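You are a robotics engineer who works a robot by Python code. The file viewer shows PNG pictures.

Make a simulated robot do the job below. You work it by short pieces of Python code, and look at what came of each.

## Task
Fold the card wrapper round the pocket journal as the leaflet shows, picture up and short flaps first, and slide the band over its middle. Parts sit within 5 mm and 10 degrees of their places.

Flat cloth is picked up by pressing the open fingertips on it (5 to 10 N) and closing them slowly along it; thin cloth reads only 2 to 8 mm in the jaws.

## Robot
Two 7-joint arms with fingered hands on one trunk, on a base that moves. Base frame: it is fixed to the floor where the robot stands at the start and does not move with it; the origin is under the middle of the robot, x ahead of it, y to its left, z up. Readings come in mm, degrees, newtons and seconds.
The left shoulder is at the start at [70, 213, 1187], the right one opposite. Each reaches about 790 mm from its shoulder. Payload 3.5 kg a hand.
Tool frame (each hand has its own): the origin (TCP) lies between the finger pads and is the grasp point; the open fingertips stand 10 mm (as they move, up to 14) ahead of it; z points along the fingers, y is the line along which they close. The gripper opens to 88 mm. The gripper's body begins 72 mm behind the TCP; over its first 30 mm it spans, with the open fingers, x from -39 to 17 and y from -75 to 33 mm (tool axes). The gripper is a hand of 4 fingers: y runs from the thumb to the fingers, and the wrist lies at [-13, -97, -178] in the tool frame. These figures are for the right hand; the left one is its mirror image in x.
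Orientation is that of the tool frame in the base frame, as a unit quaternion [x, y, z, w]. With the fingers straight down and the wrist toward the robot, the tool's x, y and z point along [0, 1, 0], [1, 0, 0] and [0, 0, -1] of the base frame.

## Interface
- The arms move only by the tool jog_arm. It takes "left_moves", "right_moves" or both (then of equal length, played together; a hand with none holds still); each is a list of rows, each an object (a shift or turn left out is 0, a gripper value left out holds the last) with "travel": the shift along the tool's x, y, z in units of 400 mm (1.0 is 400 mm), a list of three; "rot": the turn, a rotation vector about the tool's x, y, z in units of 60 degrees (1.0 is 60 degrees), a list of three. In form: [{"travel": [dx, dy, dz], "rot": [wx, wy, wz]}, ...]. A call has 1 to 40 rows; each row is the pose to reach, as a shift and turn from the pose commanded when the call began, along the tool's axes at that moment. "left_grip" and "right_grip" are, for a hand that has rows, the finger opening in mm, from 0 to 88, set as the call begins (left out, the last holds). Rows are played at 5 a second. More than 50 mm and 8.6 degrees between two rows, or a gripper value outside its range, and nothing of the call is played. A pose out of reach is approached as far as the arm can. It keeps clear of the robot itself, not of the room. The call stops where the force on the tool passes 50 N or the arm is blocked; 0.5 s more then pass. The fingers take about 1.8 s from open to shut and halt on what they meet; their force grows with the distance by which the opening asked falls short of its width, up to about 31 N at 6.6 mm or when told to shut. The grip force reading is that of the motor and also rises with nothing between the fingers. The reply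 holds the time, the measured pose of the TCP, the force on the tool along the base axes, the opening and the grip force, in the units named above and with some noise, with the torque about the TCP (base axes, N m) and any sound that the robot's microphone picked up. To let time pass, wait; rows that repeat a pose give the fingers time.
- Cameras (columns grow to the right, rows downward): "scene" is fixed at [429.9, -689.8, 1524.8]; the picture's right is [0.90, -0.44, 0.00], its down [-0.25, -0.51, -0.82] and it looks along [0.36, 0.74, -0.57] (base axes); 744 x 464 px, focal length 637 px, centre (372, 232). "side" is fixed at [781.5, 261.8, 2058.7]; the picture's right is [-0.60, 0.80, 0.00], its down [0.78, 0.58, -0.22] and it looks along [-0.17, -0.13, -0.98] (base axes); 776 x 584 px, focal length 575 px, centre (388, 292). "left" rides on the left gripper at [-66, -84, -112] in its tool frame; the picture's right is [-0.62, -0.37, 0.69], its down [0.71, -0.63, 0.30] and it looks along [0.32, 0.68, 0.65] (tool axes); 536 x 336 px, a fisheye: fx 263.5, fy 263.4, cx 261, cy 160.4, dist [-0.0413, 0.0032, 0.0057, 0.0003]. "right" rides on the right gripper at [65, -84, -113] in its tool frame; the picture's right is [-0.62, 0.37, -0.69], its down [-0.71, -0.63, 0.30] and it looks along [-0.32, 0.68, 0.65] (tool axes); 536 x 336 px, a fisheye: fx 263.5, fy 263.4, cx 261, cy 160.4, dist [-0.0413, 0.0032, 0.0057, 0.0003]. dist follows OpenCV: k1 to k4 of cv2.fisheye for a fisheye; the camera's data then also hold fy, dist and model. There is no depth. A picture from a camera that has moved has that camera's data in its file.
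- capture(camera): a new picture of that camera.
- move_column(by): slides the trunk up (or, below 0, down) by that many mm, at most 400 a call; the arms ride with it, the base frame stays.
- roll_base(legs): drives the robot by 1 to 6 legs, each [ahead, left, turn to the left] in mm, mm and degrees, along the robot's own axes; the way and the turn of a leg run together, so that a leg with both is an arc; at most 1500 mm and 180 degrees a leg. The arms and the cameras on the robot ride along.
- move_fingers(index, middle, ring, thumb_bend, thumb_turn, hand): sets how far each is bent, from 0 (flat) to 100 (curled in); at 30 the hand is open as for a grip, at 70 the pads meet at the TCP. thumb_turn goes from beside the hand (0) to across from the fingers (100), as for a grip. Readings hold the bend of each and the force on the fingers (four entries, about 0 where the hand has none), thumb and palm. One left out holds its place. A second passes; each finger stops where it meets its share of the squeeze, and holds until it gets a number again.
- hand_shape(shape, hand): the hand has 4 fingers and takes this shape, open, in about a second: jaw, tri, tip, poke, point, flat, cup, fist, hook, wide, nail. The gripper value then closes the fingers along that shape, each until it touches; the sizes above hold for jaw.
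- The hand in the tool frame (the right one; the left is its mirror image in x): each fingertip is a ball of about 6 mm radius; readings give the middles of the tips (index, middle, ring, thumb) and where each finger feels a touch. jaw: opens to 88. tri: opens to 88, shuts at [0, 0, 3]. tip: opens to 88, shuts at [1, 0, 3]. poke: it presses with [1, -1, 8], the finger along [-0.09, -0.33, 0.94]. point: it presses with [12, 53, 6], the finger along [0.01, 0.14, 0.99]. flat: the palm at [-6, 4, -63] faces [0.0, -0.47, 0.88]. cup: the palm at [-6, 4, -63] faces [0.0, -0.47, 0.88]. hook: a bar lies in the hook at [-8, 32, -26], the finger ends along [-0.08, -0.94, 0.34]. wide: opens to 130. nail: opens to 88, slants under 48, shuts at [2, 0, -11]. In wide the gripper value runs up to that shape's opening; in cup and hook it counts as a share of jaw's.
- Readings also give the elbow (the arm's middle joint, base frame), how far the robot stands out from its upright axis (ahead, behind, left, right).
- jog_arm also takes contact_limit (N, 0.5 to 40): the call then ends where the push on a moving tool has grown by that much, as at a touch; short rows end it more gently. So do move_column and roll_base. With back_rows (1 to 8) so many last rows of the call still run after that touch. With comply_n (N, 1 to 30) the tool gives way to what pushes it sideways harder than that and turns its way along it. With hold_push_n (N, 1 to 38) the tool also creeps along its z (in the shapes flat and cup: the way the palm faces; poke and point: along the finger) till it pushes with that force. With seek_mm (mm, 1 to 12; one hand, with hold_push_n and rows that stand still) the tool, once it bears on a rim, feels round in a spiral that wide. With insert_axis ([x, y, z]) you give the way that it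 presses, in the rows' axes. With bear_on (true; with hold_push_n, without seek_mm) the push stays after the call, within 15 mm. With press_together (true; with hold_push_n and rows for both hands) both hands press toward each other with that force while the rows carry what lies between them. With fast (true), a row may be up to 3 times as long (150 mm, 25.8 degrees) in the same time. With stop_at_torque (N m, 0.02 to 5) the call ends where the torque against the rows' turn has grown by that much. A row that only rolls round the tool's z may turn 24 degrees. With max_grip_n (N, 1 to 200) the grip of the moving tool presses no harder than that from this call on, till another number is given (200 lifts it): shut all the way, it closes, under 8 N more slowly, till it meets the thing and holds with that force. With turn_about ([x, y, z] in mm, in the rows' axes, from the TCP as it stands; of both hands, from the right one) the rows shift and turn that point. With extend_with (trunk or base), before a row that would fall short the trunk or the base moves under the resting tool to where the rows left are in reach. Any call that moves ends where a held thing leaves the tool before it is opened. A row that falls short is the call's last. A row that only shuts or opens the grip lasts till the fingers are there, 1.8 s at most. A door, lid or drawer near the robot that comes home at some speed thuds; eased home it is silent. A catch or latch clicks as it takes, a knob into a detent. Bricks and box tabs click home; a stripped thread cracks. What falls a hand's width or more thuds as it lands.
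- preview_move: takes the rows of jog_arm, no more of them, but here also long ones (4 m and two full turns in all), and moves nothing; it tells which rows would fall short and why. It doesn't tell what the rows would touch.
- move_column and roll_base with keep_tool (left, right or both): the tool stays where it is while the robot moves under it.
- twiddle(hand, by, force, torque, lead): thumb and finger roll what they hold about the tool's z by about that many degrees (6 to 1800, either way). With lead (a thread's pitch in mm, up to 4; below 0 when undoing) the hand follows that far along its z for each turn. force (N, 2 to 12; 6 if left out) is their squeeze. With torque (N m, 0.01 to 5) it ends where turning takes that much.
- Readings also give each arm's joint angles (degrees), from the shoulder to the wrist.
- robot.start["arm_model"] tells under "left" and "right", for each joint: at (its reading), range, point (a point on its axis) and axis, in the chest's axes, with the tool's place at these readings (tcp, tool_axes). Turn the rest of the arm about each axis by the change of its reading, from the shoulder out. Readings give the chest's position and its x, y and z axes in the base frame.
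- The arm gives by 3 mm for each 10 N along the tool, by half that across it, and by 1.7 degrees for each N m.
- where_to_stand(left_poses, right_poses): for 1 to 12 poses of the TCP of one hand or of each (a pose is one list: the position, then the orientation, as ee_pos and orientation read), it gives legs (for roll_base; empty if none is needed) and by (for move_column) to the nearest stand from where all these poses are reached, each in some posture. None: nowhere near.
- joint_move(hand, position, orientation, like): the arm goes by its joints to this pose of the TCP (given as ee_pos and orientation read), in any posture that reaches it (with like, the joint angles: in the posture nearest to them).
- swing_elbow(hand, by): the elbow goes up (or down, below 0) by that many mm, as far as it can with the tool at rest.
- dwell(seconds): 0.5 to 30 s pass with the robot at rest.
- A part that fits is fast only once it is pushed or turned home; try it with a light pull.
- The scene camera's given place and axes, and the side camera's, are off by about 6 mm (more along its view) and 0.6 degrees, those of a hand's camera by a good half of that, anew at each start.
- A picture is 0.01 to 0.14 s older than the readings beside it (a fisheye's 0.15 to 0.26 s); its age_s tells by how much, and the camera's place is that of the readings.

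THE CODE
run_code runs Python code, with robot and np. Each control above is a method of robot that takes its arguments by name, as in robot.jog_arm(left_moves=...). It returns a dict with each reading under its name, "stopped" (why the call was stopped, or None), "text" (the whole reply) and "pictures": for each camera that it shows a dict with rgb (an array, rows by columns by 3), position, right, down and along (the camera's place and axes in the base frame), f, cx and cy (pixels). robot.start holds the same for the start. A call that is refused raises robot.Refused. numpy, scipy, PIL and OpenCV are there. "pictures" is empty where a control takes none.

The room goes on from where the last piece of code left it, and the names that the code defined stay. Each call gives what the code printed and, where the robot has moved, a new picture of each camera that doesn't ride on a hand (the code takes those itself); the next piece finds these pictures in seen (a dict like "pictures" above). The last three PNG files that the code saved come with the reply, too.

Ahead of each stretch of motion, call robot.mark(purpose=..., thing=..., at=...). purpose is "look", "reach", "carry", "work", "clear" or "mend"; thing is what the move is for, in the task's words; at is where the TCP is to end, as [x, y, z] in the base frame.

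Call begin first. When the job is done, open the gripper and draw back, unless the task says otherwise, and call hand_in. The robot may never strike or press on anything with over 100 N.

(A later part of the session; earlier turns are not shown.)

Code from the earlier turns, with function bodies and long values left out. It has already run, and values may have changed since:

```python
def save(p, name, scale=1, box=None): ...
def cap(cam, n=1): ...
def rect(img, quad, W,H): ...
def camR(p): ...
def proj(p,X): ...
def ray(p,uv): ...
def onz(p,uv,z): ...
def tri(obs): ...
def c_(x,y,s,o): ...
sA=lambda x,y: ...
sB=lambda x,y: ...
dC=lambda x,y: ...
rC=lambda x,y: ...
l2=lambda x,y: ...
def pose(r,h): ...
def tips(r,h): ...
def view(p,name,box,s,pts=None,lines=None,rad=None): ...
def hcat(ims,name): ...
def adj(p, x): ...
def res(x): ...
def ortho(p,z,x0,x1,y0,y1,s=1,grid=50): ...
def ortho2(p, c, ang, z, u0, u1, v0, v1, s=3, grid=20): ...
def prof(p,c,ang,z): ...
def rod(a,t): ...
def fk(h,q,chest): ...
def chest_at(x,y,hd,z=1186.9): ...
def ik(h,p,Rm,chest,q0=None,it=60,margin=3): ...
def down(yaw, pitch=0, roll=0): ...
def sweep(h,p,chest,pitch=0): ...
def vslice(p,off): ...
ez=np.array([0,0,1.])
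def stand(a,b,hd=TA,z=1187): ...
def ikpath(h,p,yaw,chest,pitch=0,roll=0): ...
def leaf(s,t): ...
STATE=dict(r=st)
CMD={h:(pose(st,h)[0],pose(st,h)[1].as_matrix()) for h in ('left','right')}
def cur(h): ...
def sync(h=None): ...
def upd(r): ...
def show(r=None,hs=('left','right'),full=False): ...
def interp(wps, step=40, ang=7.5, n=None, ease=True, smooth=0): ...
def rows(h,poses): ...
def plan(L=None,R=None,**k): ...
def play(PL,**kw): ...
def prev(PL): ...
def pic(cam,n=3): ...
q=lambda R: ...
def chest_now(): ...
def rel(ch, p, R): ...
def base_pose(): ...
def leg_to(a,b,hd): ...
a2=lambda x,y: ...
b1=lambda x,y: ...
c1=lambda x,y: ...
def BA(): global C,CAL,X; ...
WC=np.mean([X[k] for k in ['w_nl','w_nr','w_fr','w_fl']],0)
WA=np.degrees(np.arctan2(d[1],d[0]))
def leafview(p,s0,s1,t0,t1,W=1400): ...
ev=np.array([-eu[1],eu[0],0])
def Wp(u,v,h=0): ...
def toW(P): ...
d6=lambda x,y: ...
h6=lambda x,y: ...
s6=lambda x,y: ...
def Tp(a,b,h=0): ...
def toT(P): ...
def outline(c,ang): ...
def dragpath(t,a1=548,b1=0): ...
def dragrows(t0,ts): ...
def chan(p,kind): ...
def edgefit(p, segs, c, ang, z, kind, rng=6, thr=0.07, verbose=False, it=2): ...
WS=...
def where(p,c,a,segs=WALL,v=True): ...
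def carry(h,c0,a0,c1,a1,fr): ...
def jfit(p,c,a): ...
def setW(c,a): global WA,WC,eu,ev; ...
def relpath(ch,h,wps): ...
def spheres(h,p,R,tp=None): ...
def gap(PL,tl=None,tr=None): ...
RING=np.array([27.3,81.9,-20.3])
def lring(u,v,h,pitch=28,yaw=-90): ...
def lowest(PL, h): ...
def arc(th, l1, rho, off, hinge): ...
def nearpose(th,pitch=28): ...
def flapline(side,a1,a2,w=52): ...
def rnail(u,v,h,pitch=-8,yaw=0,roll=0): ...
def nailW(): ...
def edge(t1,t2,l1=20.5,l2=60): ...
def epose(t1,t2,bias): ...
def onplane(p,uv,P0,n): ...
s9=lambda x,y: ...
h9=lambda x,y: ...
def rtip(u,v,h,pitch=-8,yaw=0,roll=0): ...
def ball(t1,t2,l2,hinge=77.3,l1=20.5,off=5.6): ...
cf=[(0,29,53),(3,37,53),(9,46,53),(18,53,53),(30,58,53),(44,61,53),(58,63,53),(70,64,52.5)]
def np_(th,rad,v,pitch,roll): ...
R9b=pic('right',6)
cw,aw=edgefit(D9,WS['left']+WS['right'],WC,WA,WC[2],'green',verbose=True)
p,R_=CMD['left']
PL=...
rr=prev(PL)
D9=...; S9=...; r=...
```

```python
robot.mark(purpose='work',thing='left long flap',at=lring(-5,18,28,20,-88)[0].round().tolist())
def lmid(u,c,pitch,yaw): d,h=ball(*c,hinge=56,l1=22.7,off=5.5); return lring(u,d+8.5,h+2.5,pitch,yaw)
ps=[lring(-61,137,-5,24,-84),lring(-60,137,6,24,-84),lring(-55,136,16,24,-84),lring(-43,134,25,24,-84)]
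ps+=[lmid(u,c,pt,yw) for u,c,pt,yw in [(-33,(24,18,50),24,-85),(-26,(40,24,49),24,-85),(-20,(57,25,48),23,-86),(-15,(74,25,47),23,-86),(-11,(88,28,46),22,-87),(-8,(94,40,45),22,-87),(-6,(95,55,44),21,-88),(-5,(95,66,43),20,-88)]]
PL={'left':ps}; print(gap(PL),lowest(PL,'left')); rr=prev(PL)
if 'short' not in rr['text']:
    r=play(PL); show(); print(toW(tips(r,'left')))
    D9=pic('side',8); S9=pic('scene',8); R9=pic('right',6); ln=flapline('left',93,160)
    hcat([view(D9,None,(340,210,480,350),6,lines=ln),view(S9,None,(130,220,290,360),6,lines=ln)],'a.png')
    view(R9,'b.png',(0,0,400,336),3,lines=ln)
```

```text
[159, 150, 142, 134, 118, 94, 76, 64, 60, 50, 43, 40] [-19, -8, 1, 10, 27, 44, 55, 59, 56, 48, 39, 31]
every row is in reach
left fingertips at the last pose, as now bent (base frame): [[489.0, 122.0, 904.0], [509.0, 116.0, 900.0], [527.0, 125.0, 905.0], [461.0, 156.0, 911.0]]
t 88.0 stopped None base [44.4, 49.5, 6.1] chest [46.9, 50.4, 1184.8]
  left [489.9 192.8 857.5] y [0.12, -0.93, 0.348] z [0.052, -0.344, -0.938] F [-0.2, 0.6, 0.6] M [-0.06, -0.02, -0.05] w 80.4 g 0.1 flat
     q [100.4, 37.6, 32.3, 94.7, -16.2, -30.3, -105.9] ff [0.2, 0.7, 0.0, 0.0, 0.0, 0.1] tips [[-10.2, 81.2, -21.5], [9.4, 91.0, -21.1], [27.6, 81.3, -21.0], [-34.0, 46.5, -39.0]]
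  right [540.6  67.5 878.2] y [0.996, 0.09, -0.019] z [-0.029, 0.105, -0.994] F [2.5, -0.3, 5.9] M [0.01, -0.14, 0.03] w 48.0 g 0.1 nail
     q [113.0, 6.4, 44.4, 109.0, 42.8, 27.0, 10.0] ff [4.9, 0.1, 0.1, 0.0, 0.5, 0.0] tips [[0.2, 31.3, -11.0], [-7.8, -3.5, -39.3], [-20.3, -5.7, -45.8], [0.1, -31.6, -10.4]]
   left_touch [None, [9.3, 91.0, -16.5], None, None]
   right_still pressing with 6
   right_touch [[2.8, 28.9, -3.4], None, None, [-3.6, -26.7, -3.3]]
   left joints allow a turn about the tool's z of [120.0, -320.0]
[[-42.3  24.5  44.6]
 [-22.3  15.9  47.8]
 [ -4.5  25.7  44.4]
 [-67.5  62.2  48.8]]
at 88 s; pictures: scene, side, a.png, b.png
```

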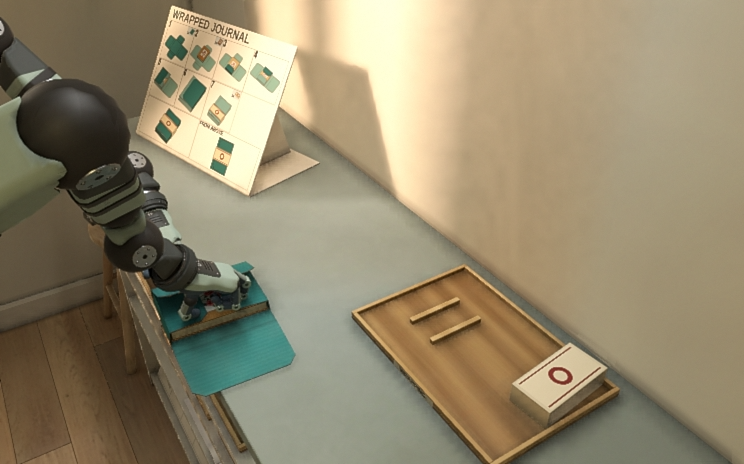

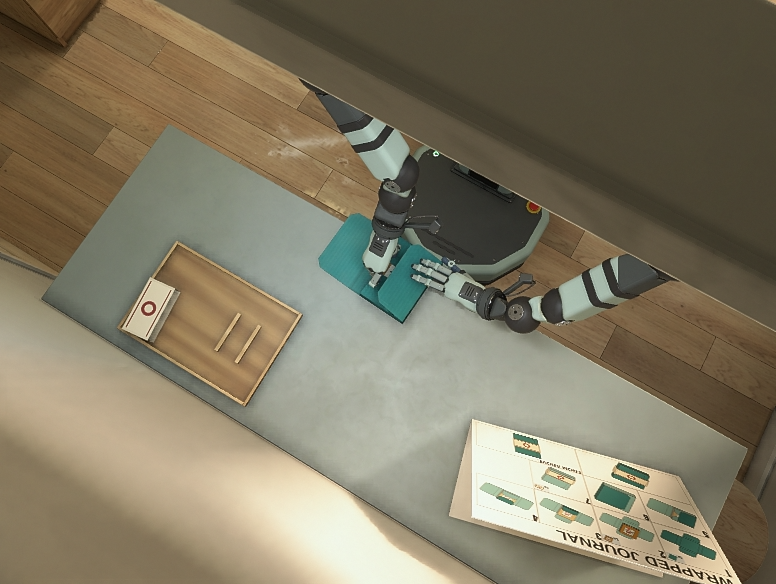

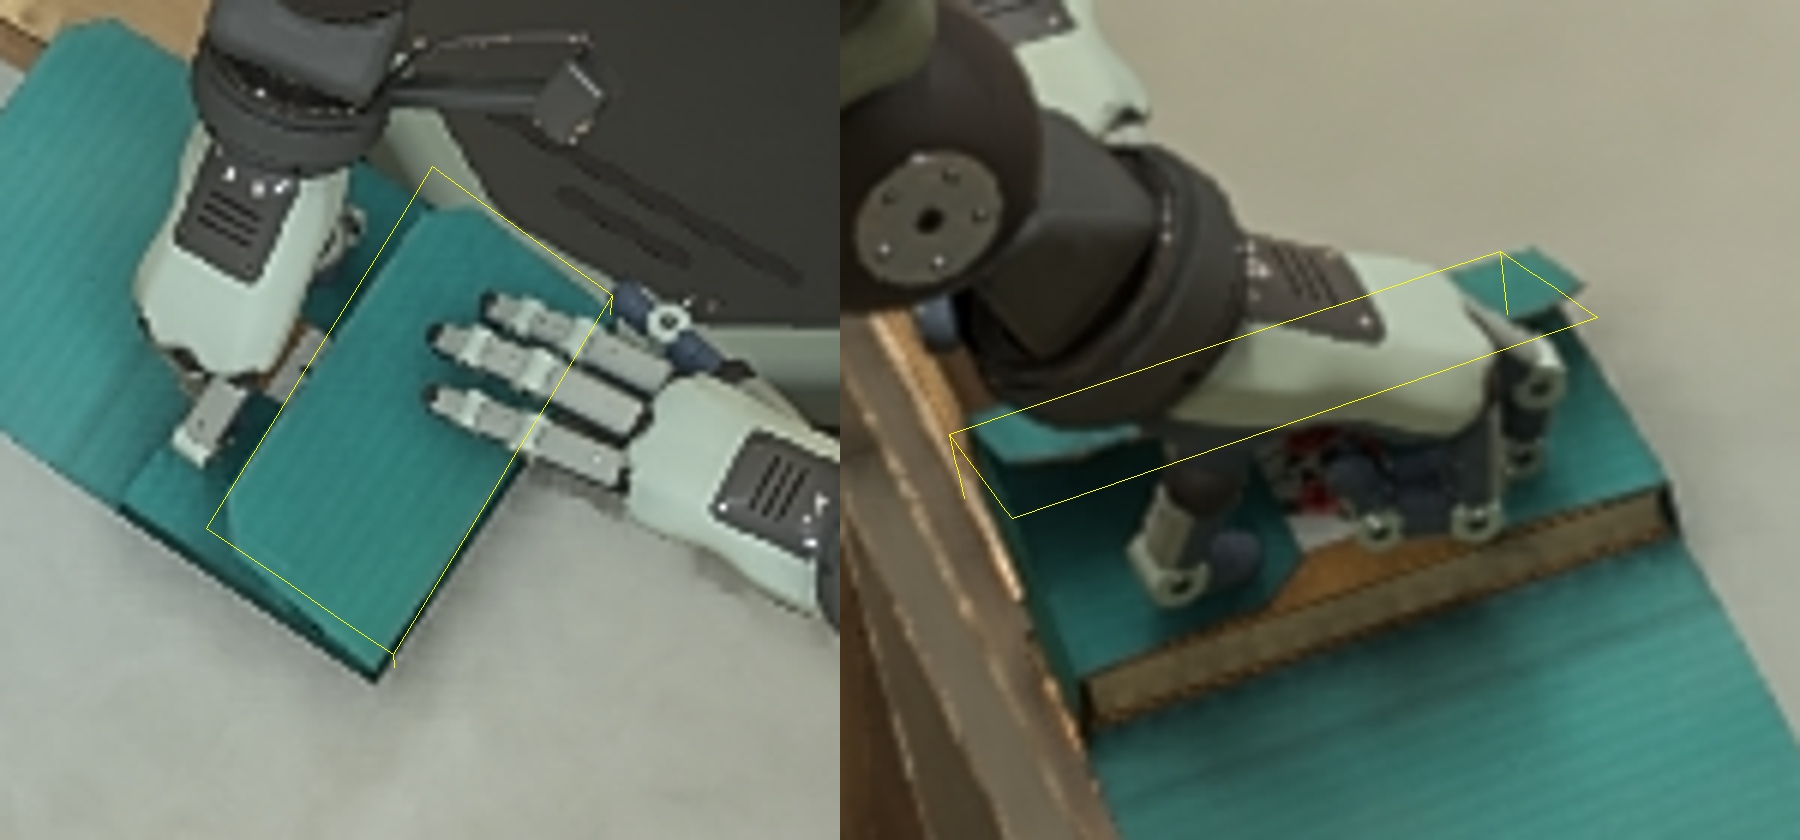

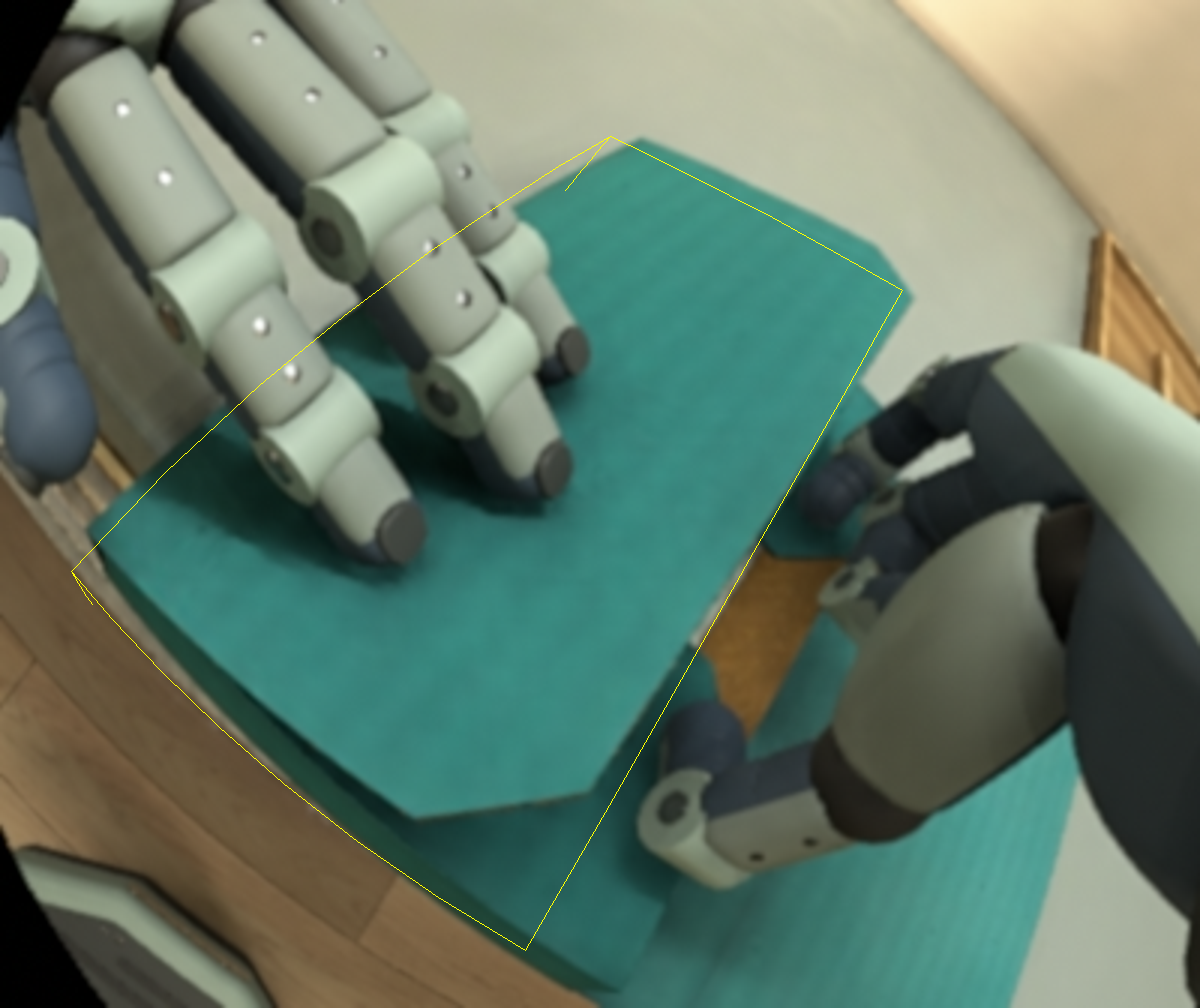

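```python
RS=[((-59,-174.6),(59,-174.6)),((-76.8,-64),(-74,-161)),((76.8,-64),(74,-161))]
cw,aw=edgefit(D9,RS,WC,WA,WC[2],'green',verbose=True,rng=9,it=3); print(toW(cw),aw)
cs,as_=edgefit(S9,RS,WC,WA,WC[2],'green',verbose=True,rng=9,it=3); print(toW(cs),as_)
hcat([ortho2(D9,cw,aw,WC[2],-110,110,-190,90,3,20)[0],ortho2(D9,cw,aw,WC[2]+22,-110,110,-90,90,3,20)[0],ortho2(S9,cw,aw,WC[2],-110,110,-190,-20,3,20)[0]],'a.png')
```

```text
n 85 grow -0.47 {0: -0.0, 1: -0.0, 2: 0.0}
[4.7 1.3 0. ] 2.423361671984722
  n 103 grow -0.11 {0: -0.0, 1: 0.0, 2: -0.0}
[3.7 2.7 0. ] 2.6299690457287115
at 88 s; pictures: a.png
```

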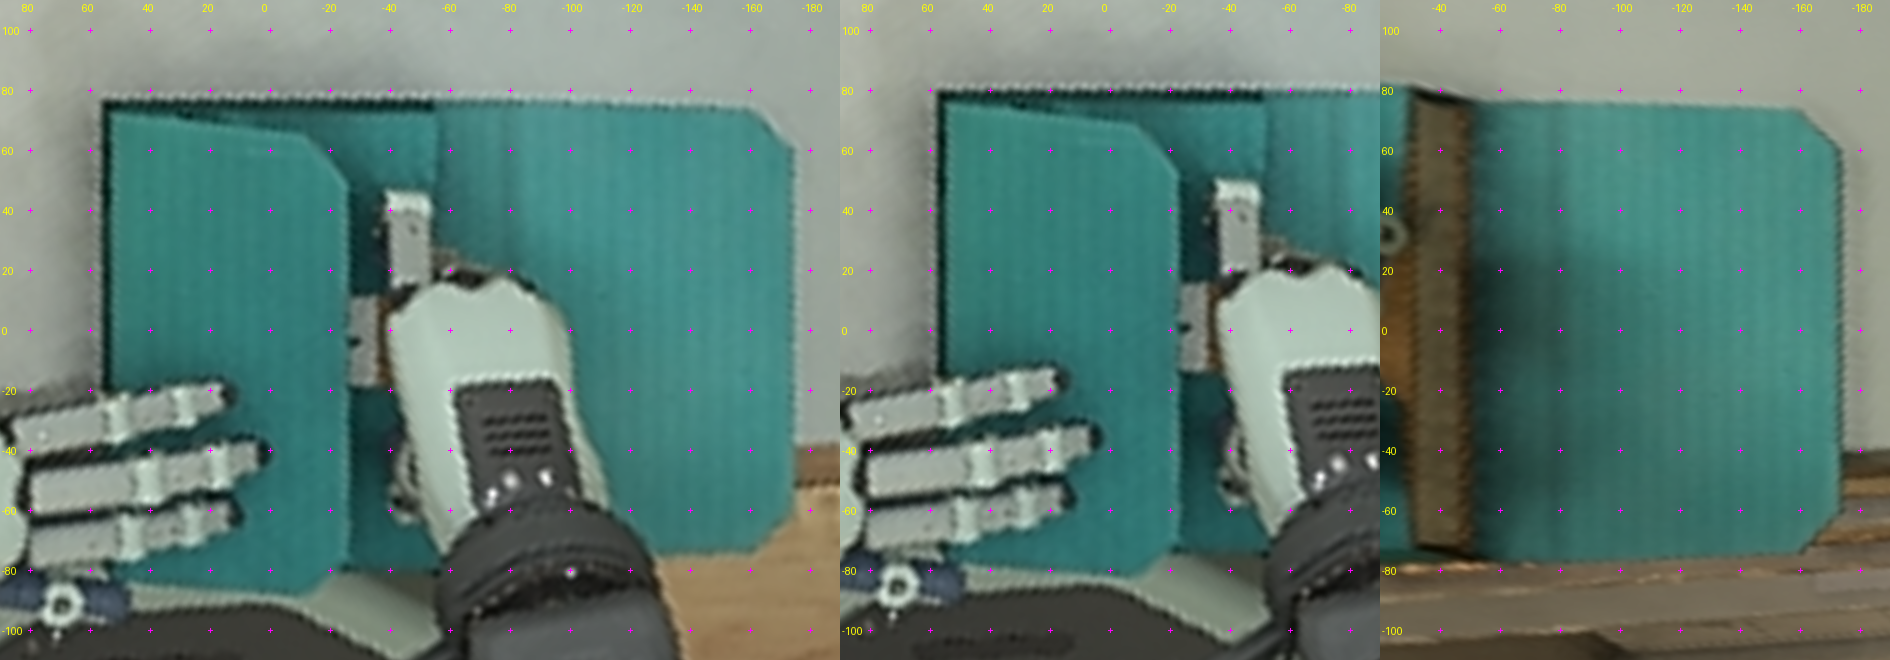

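```python
p,R_=CMD['left']; setW((cw+cs)/2,2.5); print(toW(tips(STATE['r'],'left')))
r=play({'left':[(p-7*ez-2*ev,R_),(p-13*ez-3*ev,R_)]})
p,R_=CMD['left']
r=play({'left':[(p-3*ez,R_)]+[(p-4.5*ez,R_)]*3},hold_push_n=6,bear_on=True); show(); print(toW(tips(r,'left')),toW(tips(r,'right')))
D9=pic('side',8); S9=pic('scene',8); R9=pic('right',6); ln=flapline('left',93,180)
hcat([view(D9,None,(340,210,480,350),6,lines=ln),view(S9,None,(130,220,290,360),6,lines=ln)],'a.png')
view(R9,'b.png',(0,0,400,336),3,lines=ln)
```

```text
[[-47.5  20.2  44.6]
 [-27.2  12.6  47.8]
 [ -9.8  23.2  44.4]
 [-74.6  56.6  48.8]]
t 90.2 stopped None base [44.4, 49.5, 6.1] chest [46.1, 50.9, 1185.4]
  left [490.5 187.7 839.1] y [0.118, -0.928, 0.353] z [0.052, -0.349, -0.936] F [-0.3, -0.2, 6.1] M [-0.4, -0.07, -0.03] w 0.0 g 0.1 flat
     q [96.6, 36.0, 32.7, 91.8, -18.0, -30.1, -106.6] ff [1.6, 2.5, 0.9, 0.0, 0.0, 0.0] tips [[-10.5, 82.1, -21.8], [9.2, 90.1, -17.9], [28.2, 81.9, -21.2], [-34.0, 46.5, -39.0]]
  right [537.4  66.9 876.9] y [0.996, 0.09, -0.022] z [-0.032, 0.107, -0.994] F [0.3, -1.0, 5.8] M [0.01, -0.14, -0.04] w 47.3 g 0.2 nail
     q [112.9, 6.4, 44.4, 109.0, 42.8, 27.1, 10.0] ff [5.4, 0.0, 0.0, 0.0, 0.6, 0.0] tips [[-0.5, 29.7, -11.3], [-7.8, -3.5, -39.3], [-20.3, -5.7, -45.8], [0.3, -29.6, -11.6]]
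   left_mean force [-0.28, 0.5, 4.29]
   left_still pressing with 6
   left_touch [[-9.4, 80.1, -17.5], [8.9, 87.8, -14.3], [28.7, 80.4, -16.4], None]
   right_mean force [1.35, -0.35, 5.95]
   right_still pressing with 6
   right_touch [[2.7, 27.8, -4.6], None, None, [-2.1, -26.9, -3.6]]
   left joints allow a turn about the tool's z of [120.0, -330.0]
[[-47.5  14.6  27.2]
 [-27.2   7.5  26.5]
 [ -9.   17.9  26.8]
 [-74.4  51.8  30.6]] [[ 28.9 -38.7  26.2]
 [ -3.2 -50.5  54. ]
 [ -4.6 -63.7  59.1]
 [-30.3 -40.7  27.9]]
at 90 s; pictures: scene, side, a.png, b.png
```

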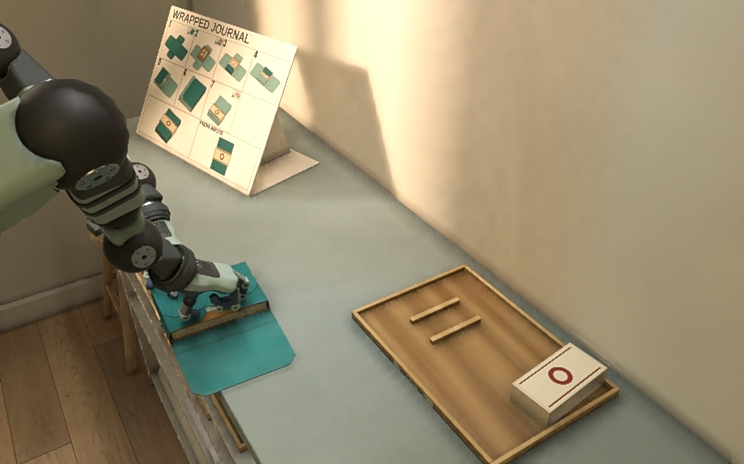

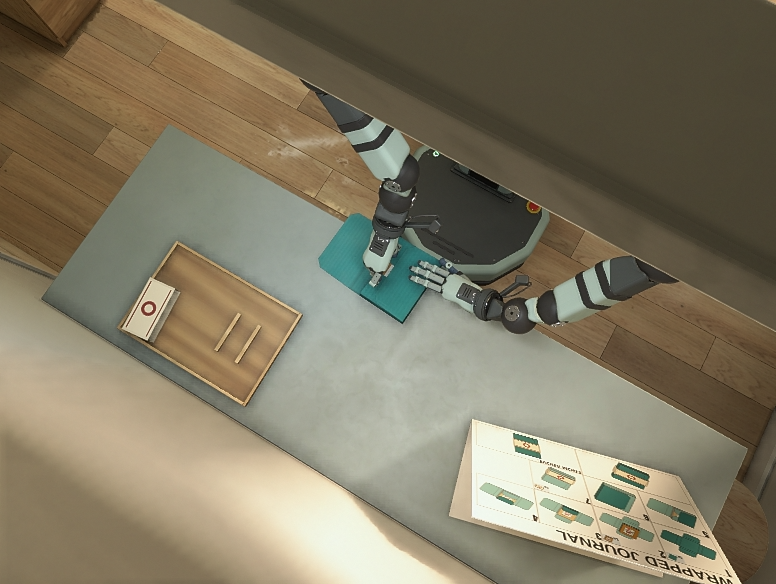

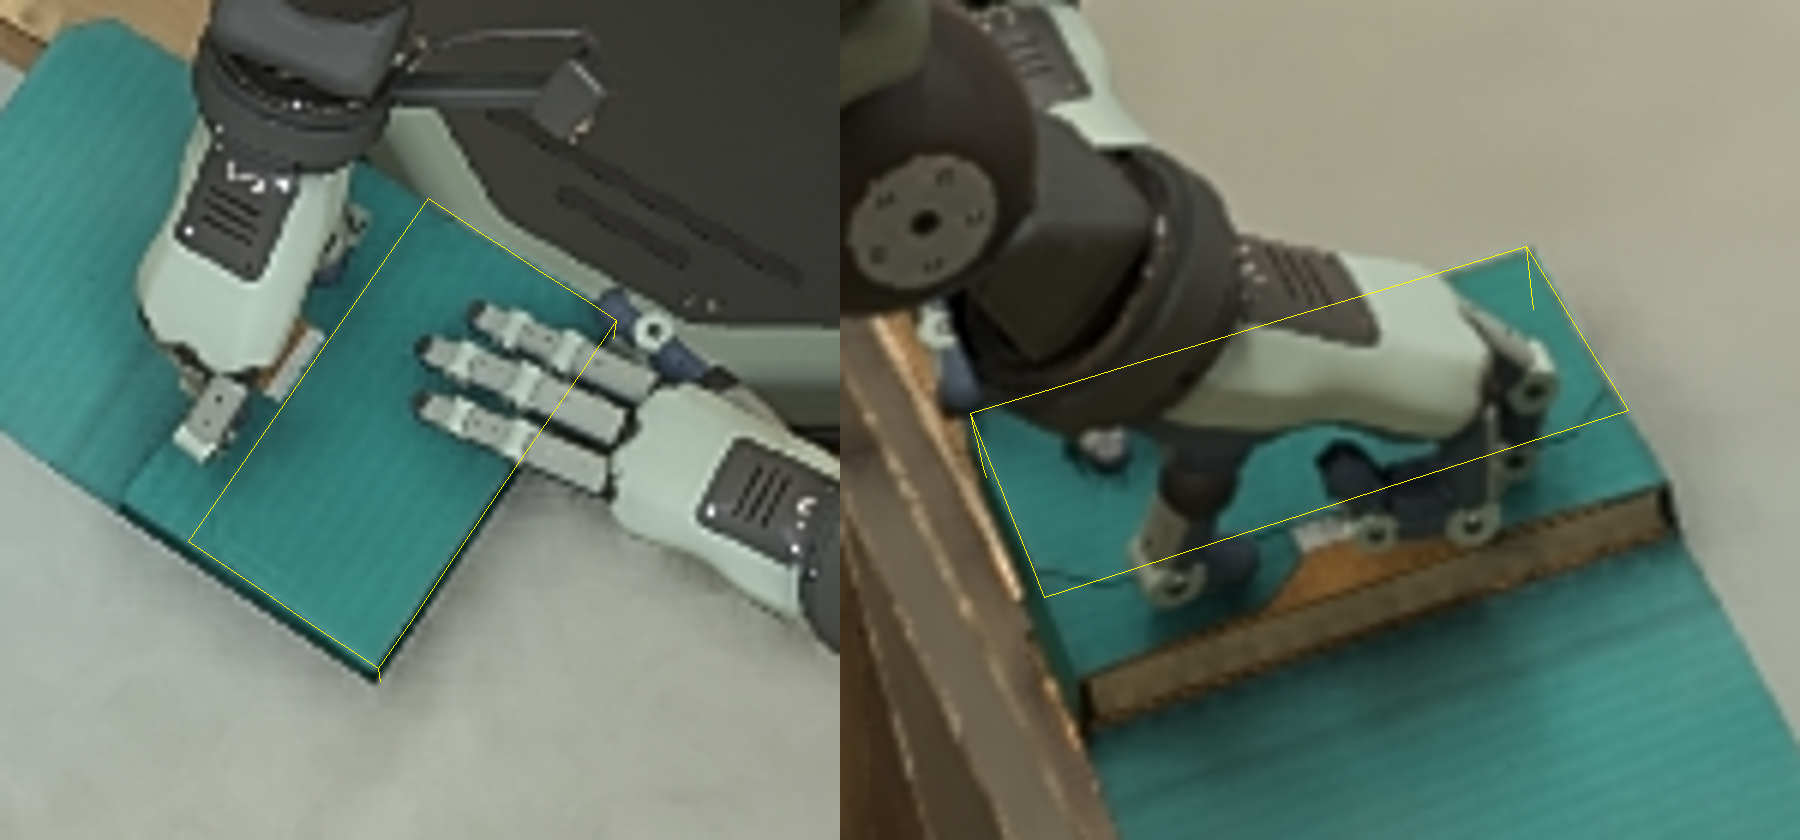

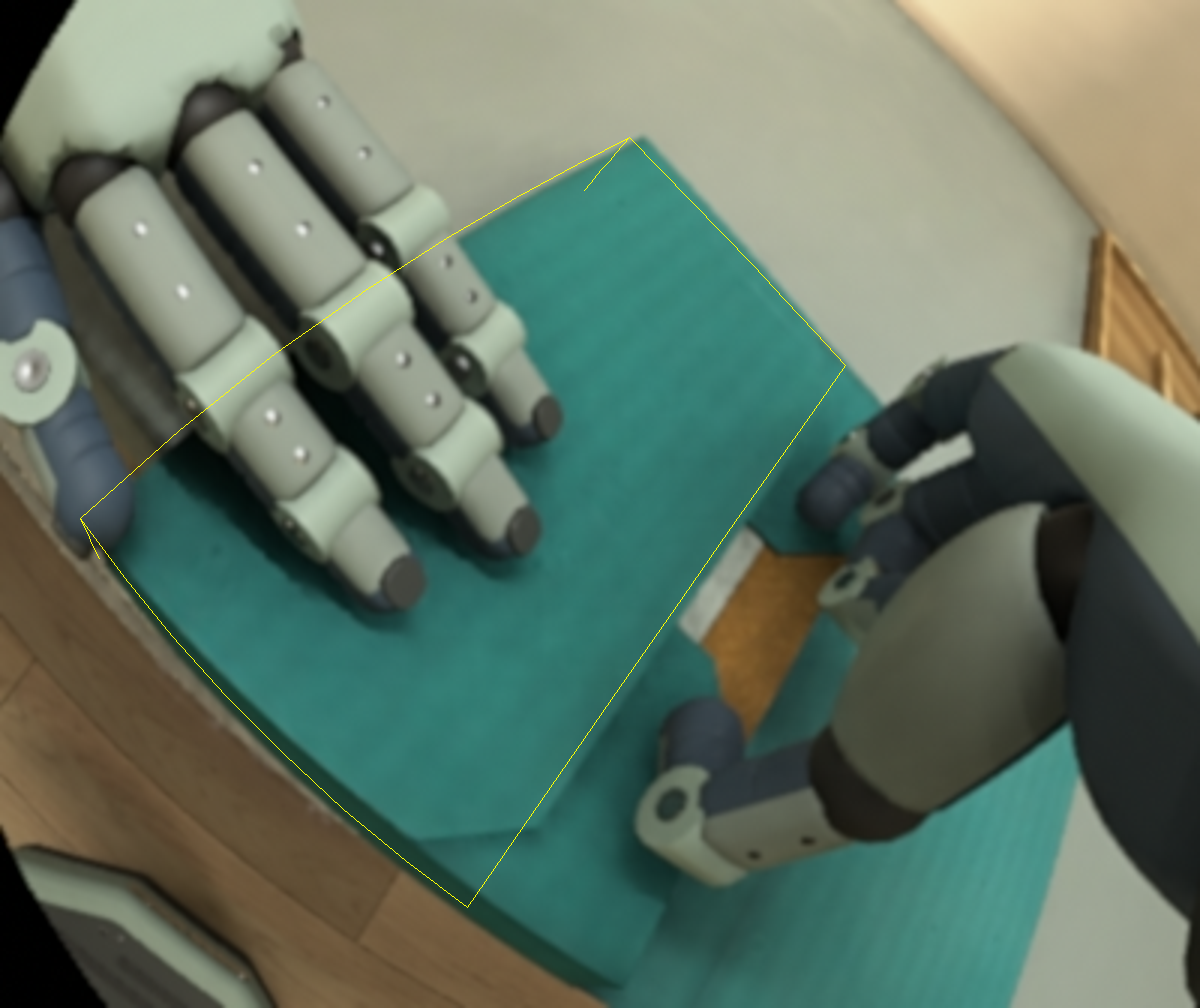

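```python
RINGR=RING*np.array([-1,1,1])
def rring(u,v,h,pitch=24,yaw=86): R_=down(WA+yaw,pitch); return (Wp(u,v,h)-R_@RINGR,R_)
robot.mark(purpose='reach',thing='right long flap',at=rring(-54,-152,-13)[0].round().tolist())
sync('right'); p,R_=CMD['right']
PL=plan(R=[(p+14*ez-5*ev,R_),(Wp(-25,-110,62),down(WA+25,6,3)),(Wp(-60,-175,50),down(WA+50,14))],step=30,smooth=1); print(gap(PL),lowest(PL,'right')); rr=prev(PL)
r=play(PL); r=upd(robot.hand_shape(shape='flat',hand='right')); sync('right'); show()
PL=plan(R=[rring(-88,-150,35,22,78),rring(-96,-152,-8),rring(-80,-152,-14),rring(-57,-152,-13)],step=22); print(len(PL['right']),gap(PL),lowest(PL,'right')); rr=prev(PL)
if 'short' not in rr['text']:
    r=play(PL); show(); sync('right'); print(toW(tips(r,'right')))
    D9=pic('side',8); S9=pic('scene',8)
    hcat([view(D9,None,(280,160,450,330),5,tips(r,'right'),rad=5),view(S9,None,(130,250,320,440),4.5,tips(r,'right'),rad=5)],'a.png')
    cw,aw=edgefit(D9,RS,WC,WA,WC[2],'green',verbose=True,rng=9,it=3); print(toW(cw),aw)
```

```text
[46, 69, 88, 103, 117, 131, 144, 155] [32, 44, 53, 59, 58, 54, 49, 47]
every row is in reach
right fingertips at the last pose, as now bent (base frame): [[500.0, -51.0, 927.0], [482.0, -86.0, 947.0], [491.0, -98.0, 953.0], [464.0, -97.0, 913.0]]
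t 94.0 stopped None base [44.4, 49.5, 6.1] chest [45.8, 49.8, 1186.0]
  left [491.3 186.3 841.4] y [0.117, -0.925, 0.361] z [0.056, -0.357, -0.932] F [-0.1, 1.2, 7.4] M [-0.61, -0.17, 0.02] w 80.7 g 0.1 flat
     q [96.4, 36.3, 32.9, 91.7, -18.4, -30.4, -106.6] ff [0.7, 6.5, 0.3, 0.1, 0.0, 0.0] tips [[-9.9, 79.8, -19.8], [9.1, 89.2, -14.4], [26.4, 81.1, -20.6], [-34.0, 46.5, -39.0]]
  right [484.2 -72.3 910.1] y [0.593, 0.769, 0.24] z [0.143, 0.192, -0.971] F [-0.1, 0.4, 0.2] M [0.01, 0.0, 0.04] w 80.7 g 0.1 flat
     q [126.4, 56.9, 16.5, 129.6, -6.1, 13.2, -90.4] ff [0.0, 0.0, 0.0, 0.0, 0.0, 0.1] tips [[9.8, 79.0, -17.8], [-8.8, 87.1, -14.1], [-27.4, 74.9, -13.5], [42.6, 41.7, -38.2]]
   left_still pressing with 6
   left_touch [[-10.2, 79.1, -16.0], [9.0, 87.1, -11.6], [26.2, 80.4, -16.1], None]
10 [121, 124, 127, 134, 147, 154, 159, 160, 152, 149] [67, 56, 44, 33, 22, None, None, -9, -29, -29]
every row is in reach
right fingertips at the last pose, as now bent (base frame): [[450.0, -50.0, 844.0], [468.0, -42.0, 844.0], [486.0, -53.0, 838.0], [416.0, -90.0, 848.0]]
t 96.5 stopped None base [44.4, 49.5, 6.1] chest [46.1, 49.7, 1186.0]
  left [490.2 187.6 839.8] y [0.116, -0.927, 0.357] z [0.054, -0.353, -0.934] F [-0.1, 2.4, 5.4] M [-0.56, -0.09, 0.01] w 0.1 g 0.1 flat
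     q [96.5, 36.2, 32.8, 91.7, -18.2, -30.3, -106.6] ff [1.7, 4.3, 0.5, 0.1, 0.0, 0.0] tips [[-10.5, 81.0, -19.6], [9.5, 89.9, -16.1], [27.4, 81.8, -20.9], [-34.0, 46.5, -39.0]]
  right [ 457.2 -116.8  796. ] y [0.021, 0.913, 0.407] z [0.007, 0.407, -0.913] F [-0.3, -0.2, -0.2] M [0.02, -0.04, 0.02] w 80.7 g 0.0 flat
     q [93.0, 53.1, 21.3, 93.6, -27.5, -36.8, -116.9] ff [0.1, 0.0, 0.0, 0.0, 0.0, 0.1] tips [[10.6, 78.9, -20.9], [-9.3, 89.6, -16.1], [-27.1, 79.7, -17.0], [33.7, 48.1, -39.2]]
   left_still pressing with 6
   left_touch [[-10.9, 79.0, -17.0], [9.1, 87.9, -13.3], [27.7, 80.0, -15.6], None]
   right joints allow a turn about the tool's z of [110.0, -110.0]
[[ -95.5 -154.2  -14. ]
 [ -74.9 -143.8  -14.1]
 [ -57.7 -154.4  -17.3]
 [-120.9 -188.2   -9.7]]
  n 103 grow 0.0 {0: 0.0, 1: 0.0, 2: 0.0}
[ 0.1 -0.3  0. ] 2.3530984710976774
at 96 s; pictures: scene, side, a.png
```

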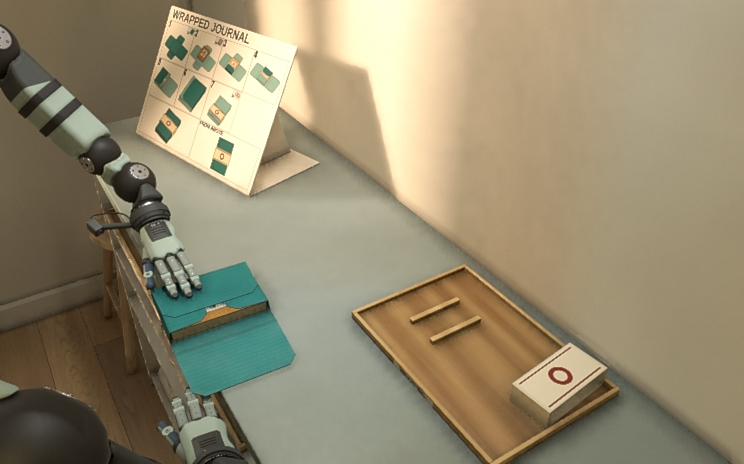

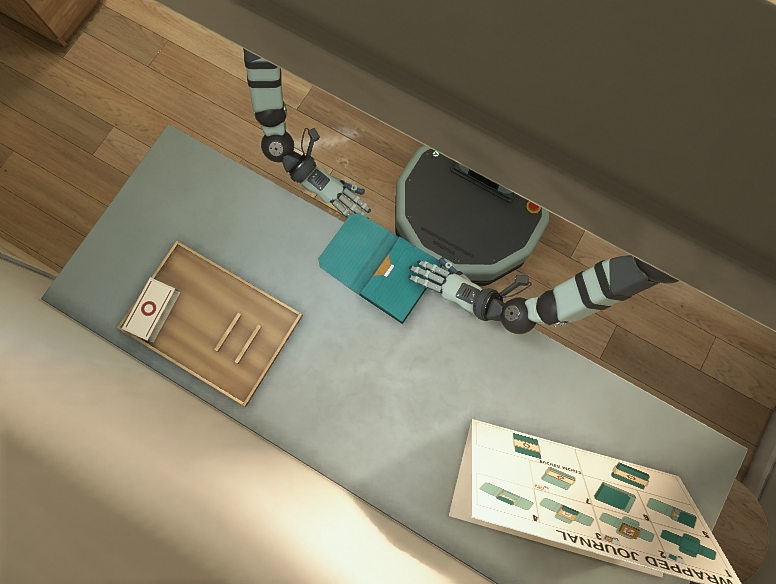

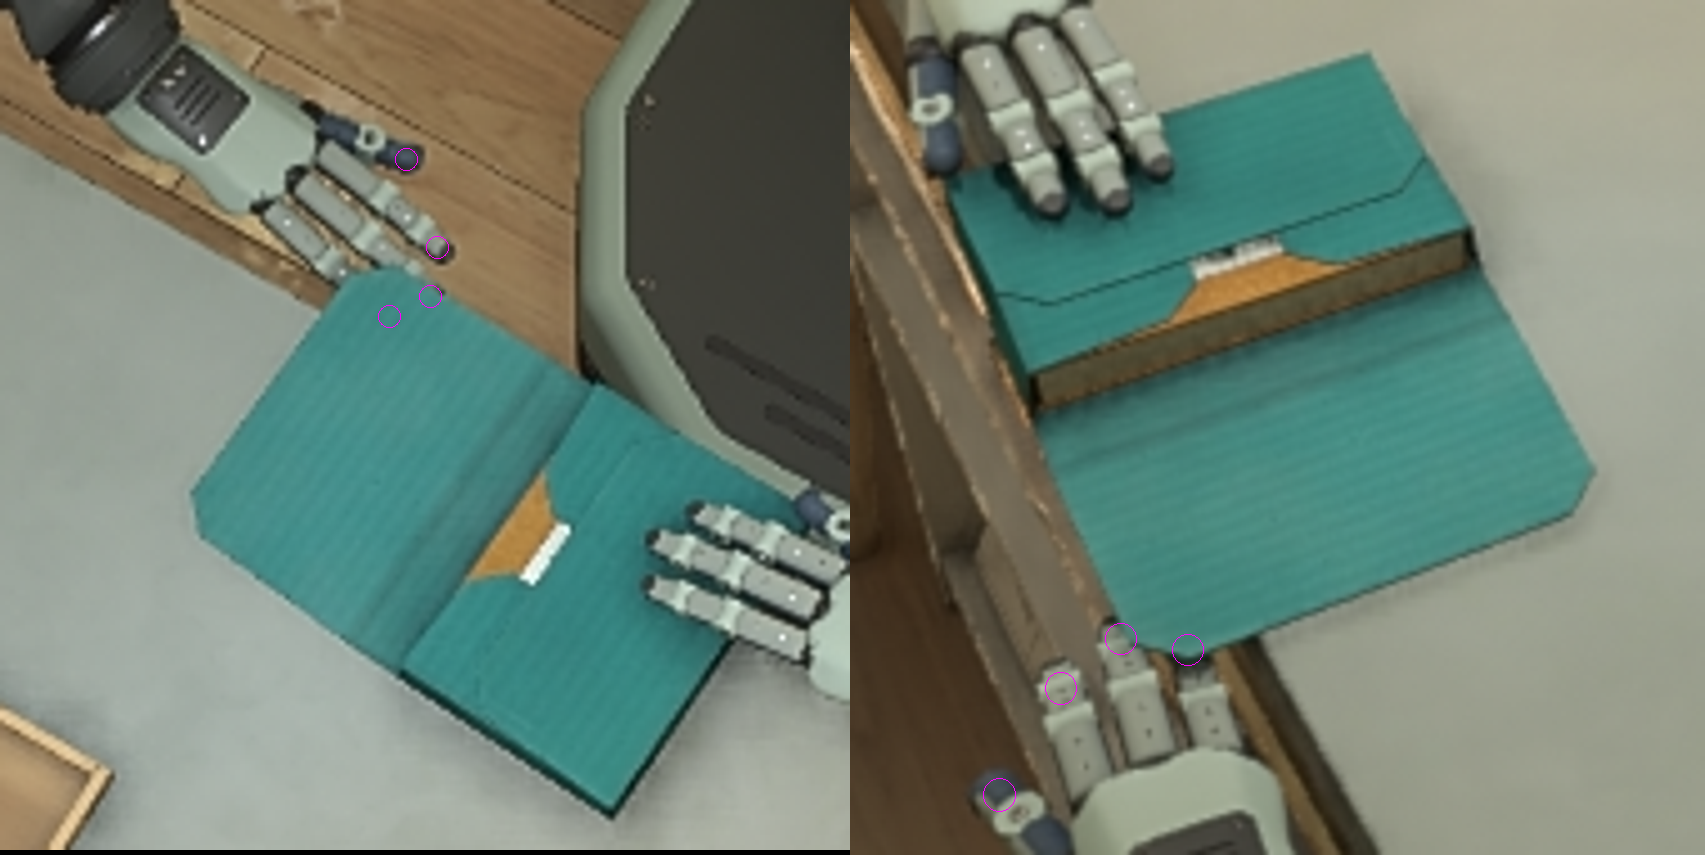

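```python
setW(Wp(0.1,-0.3),2.4)
robot.mark(purpose='work',thing='right long flap',at=rring(-28,-14,29,20,88)[0].round().tolist())
def rmid(u,c,pitch,yaw): d,h=ball(*c,hinge=56,l1=23.4,off=5.5); return rring(u,-(d+9),h+0.5,pitch,yaw)
ps=[rring(-54,-152,-5),rring(-52,-151,7),rring(-47,-149,18),rring(-42,-145,29)]
ps+=[rmid(u,c,pt,yw) for u,c,pt,yw in [(-37,(23,17,60),24,86),(-34,(38,24,59),24,86),(-32,(54,25,58),23,86),(-30,(70,25,56),23,87),(-29,(85,27,54),22,87),(-28,(94,36,53),22,88),(-28,(95,49,52),21,88),(-28,(95,58,51),20,88)]]
PL={'right':ps}; print(gap(PL),lowest(PL,'right')); rr=prev(PL)
if 'short' not in rr['text']:
    r=play(PL); show(); print(toW(tips(r,'right')),toW(tips(r,'left')))
    D9=pic('side',8); S9=pic('scene',8); ln=flapline('right',93,153)
    hcat([view(D9,None,(340,210,480,350),6,lines=ln),view(S9,None,(130,230,290,370),6,lines=ln)],'a.png')
    hcat([view(pic('left'),None,(100,0,400,250),3,lines=ln),view(pic('right'),None,(130,0,430,250),3,lines=ln)],'b.png')
```

```text
[145, 141, 137, 132, 123, 108, 93, 77, 59, 42, 30, 23] [-19, -7, 3, 14, 29, 50, 62, 66, 65, 57, 47, 41]
every row is in reach
right fingertips at the last pose, as now bent (base frame): [[473.0, 83.0, 912.0], [492.0, 94.0, 911.0], [510.0, 85.0, 909.0], [449.0, 47.0, 918.0]]
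t 99.3 stopped None base [44.4, 49.5, 6.1] chest [46.8, 51.1, 1188.1]
  left [491.1 187.6 838.8] y [0.12, -0.927, 0.356] z [0.054, -0.351, -0.935] F [0.0, 2.2, 6.5] M [-0.53, -0.11, 0.04] w 0.1 g 0.1 flat
     q [95.9, 36.0, 32.8, 91.2, -18.4, -30.3, -106.7] ff [1.9, 3.0, 1.2, 0.0, 0.0, 0.1] tips [[-10.5, 81.0, -19.6], [9.5, 89.9, -16.1], [27.7, 82.7, -19.8], [-34.0, 46.5, -39.0]]
  right [482.8  16.9 866. ] y [-0.006, 0.939, 0.343] z [-0.001, 0.343, -0.939] F [0.0, -0.5, 0.2] M [0.09, -0.02, 0.0] w 80.7 g 0.0 flat
     q [103.6, 38.5, 29.1, 104.6, -17.4, -19.7, -105.1] ff [0.0, 0.5, 0.1, 0.1, 0.1, 0.0] tips [[10.6, 78.9, -20.9], [-8.4, 90.4, -17.9], [-27.1, 79.7, -17.0], [33.7, 48.1, -39.2]]
   left_still pressing with 6
   left_touch [[-10.1, 80.0, -17.5], [8.7, 88.4, -13.3], [27.1, 81.1, -15.6], None]
   right_touch [None, [-9.0, 90.8, -13.2], None, None]
   right joints allow a turn about the tool's z of [80.0, -120.0]
[[-66.  -18.4  51.4]
 [-46.6  -7.3  52.6]
 [-28.2 -17.7  48.1]
 [-90.3 -52.8  58.1]] [[-47.   15.1  24.6]
 [-26.2   7.3  24.7]
 [ -8.8  17.   25.7]
 [-74.   51.9  30.3]]
at 99 s; pictures: scene, side, a.png, b.png
```

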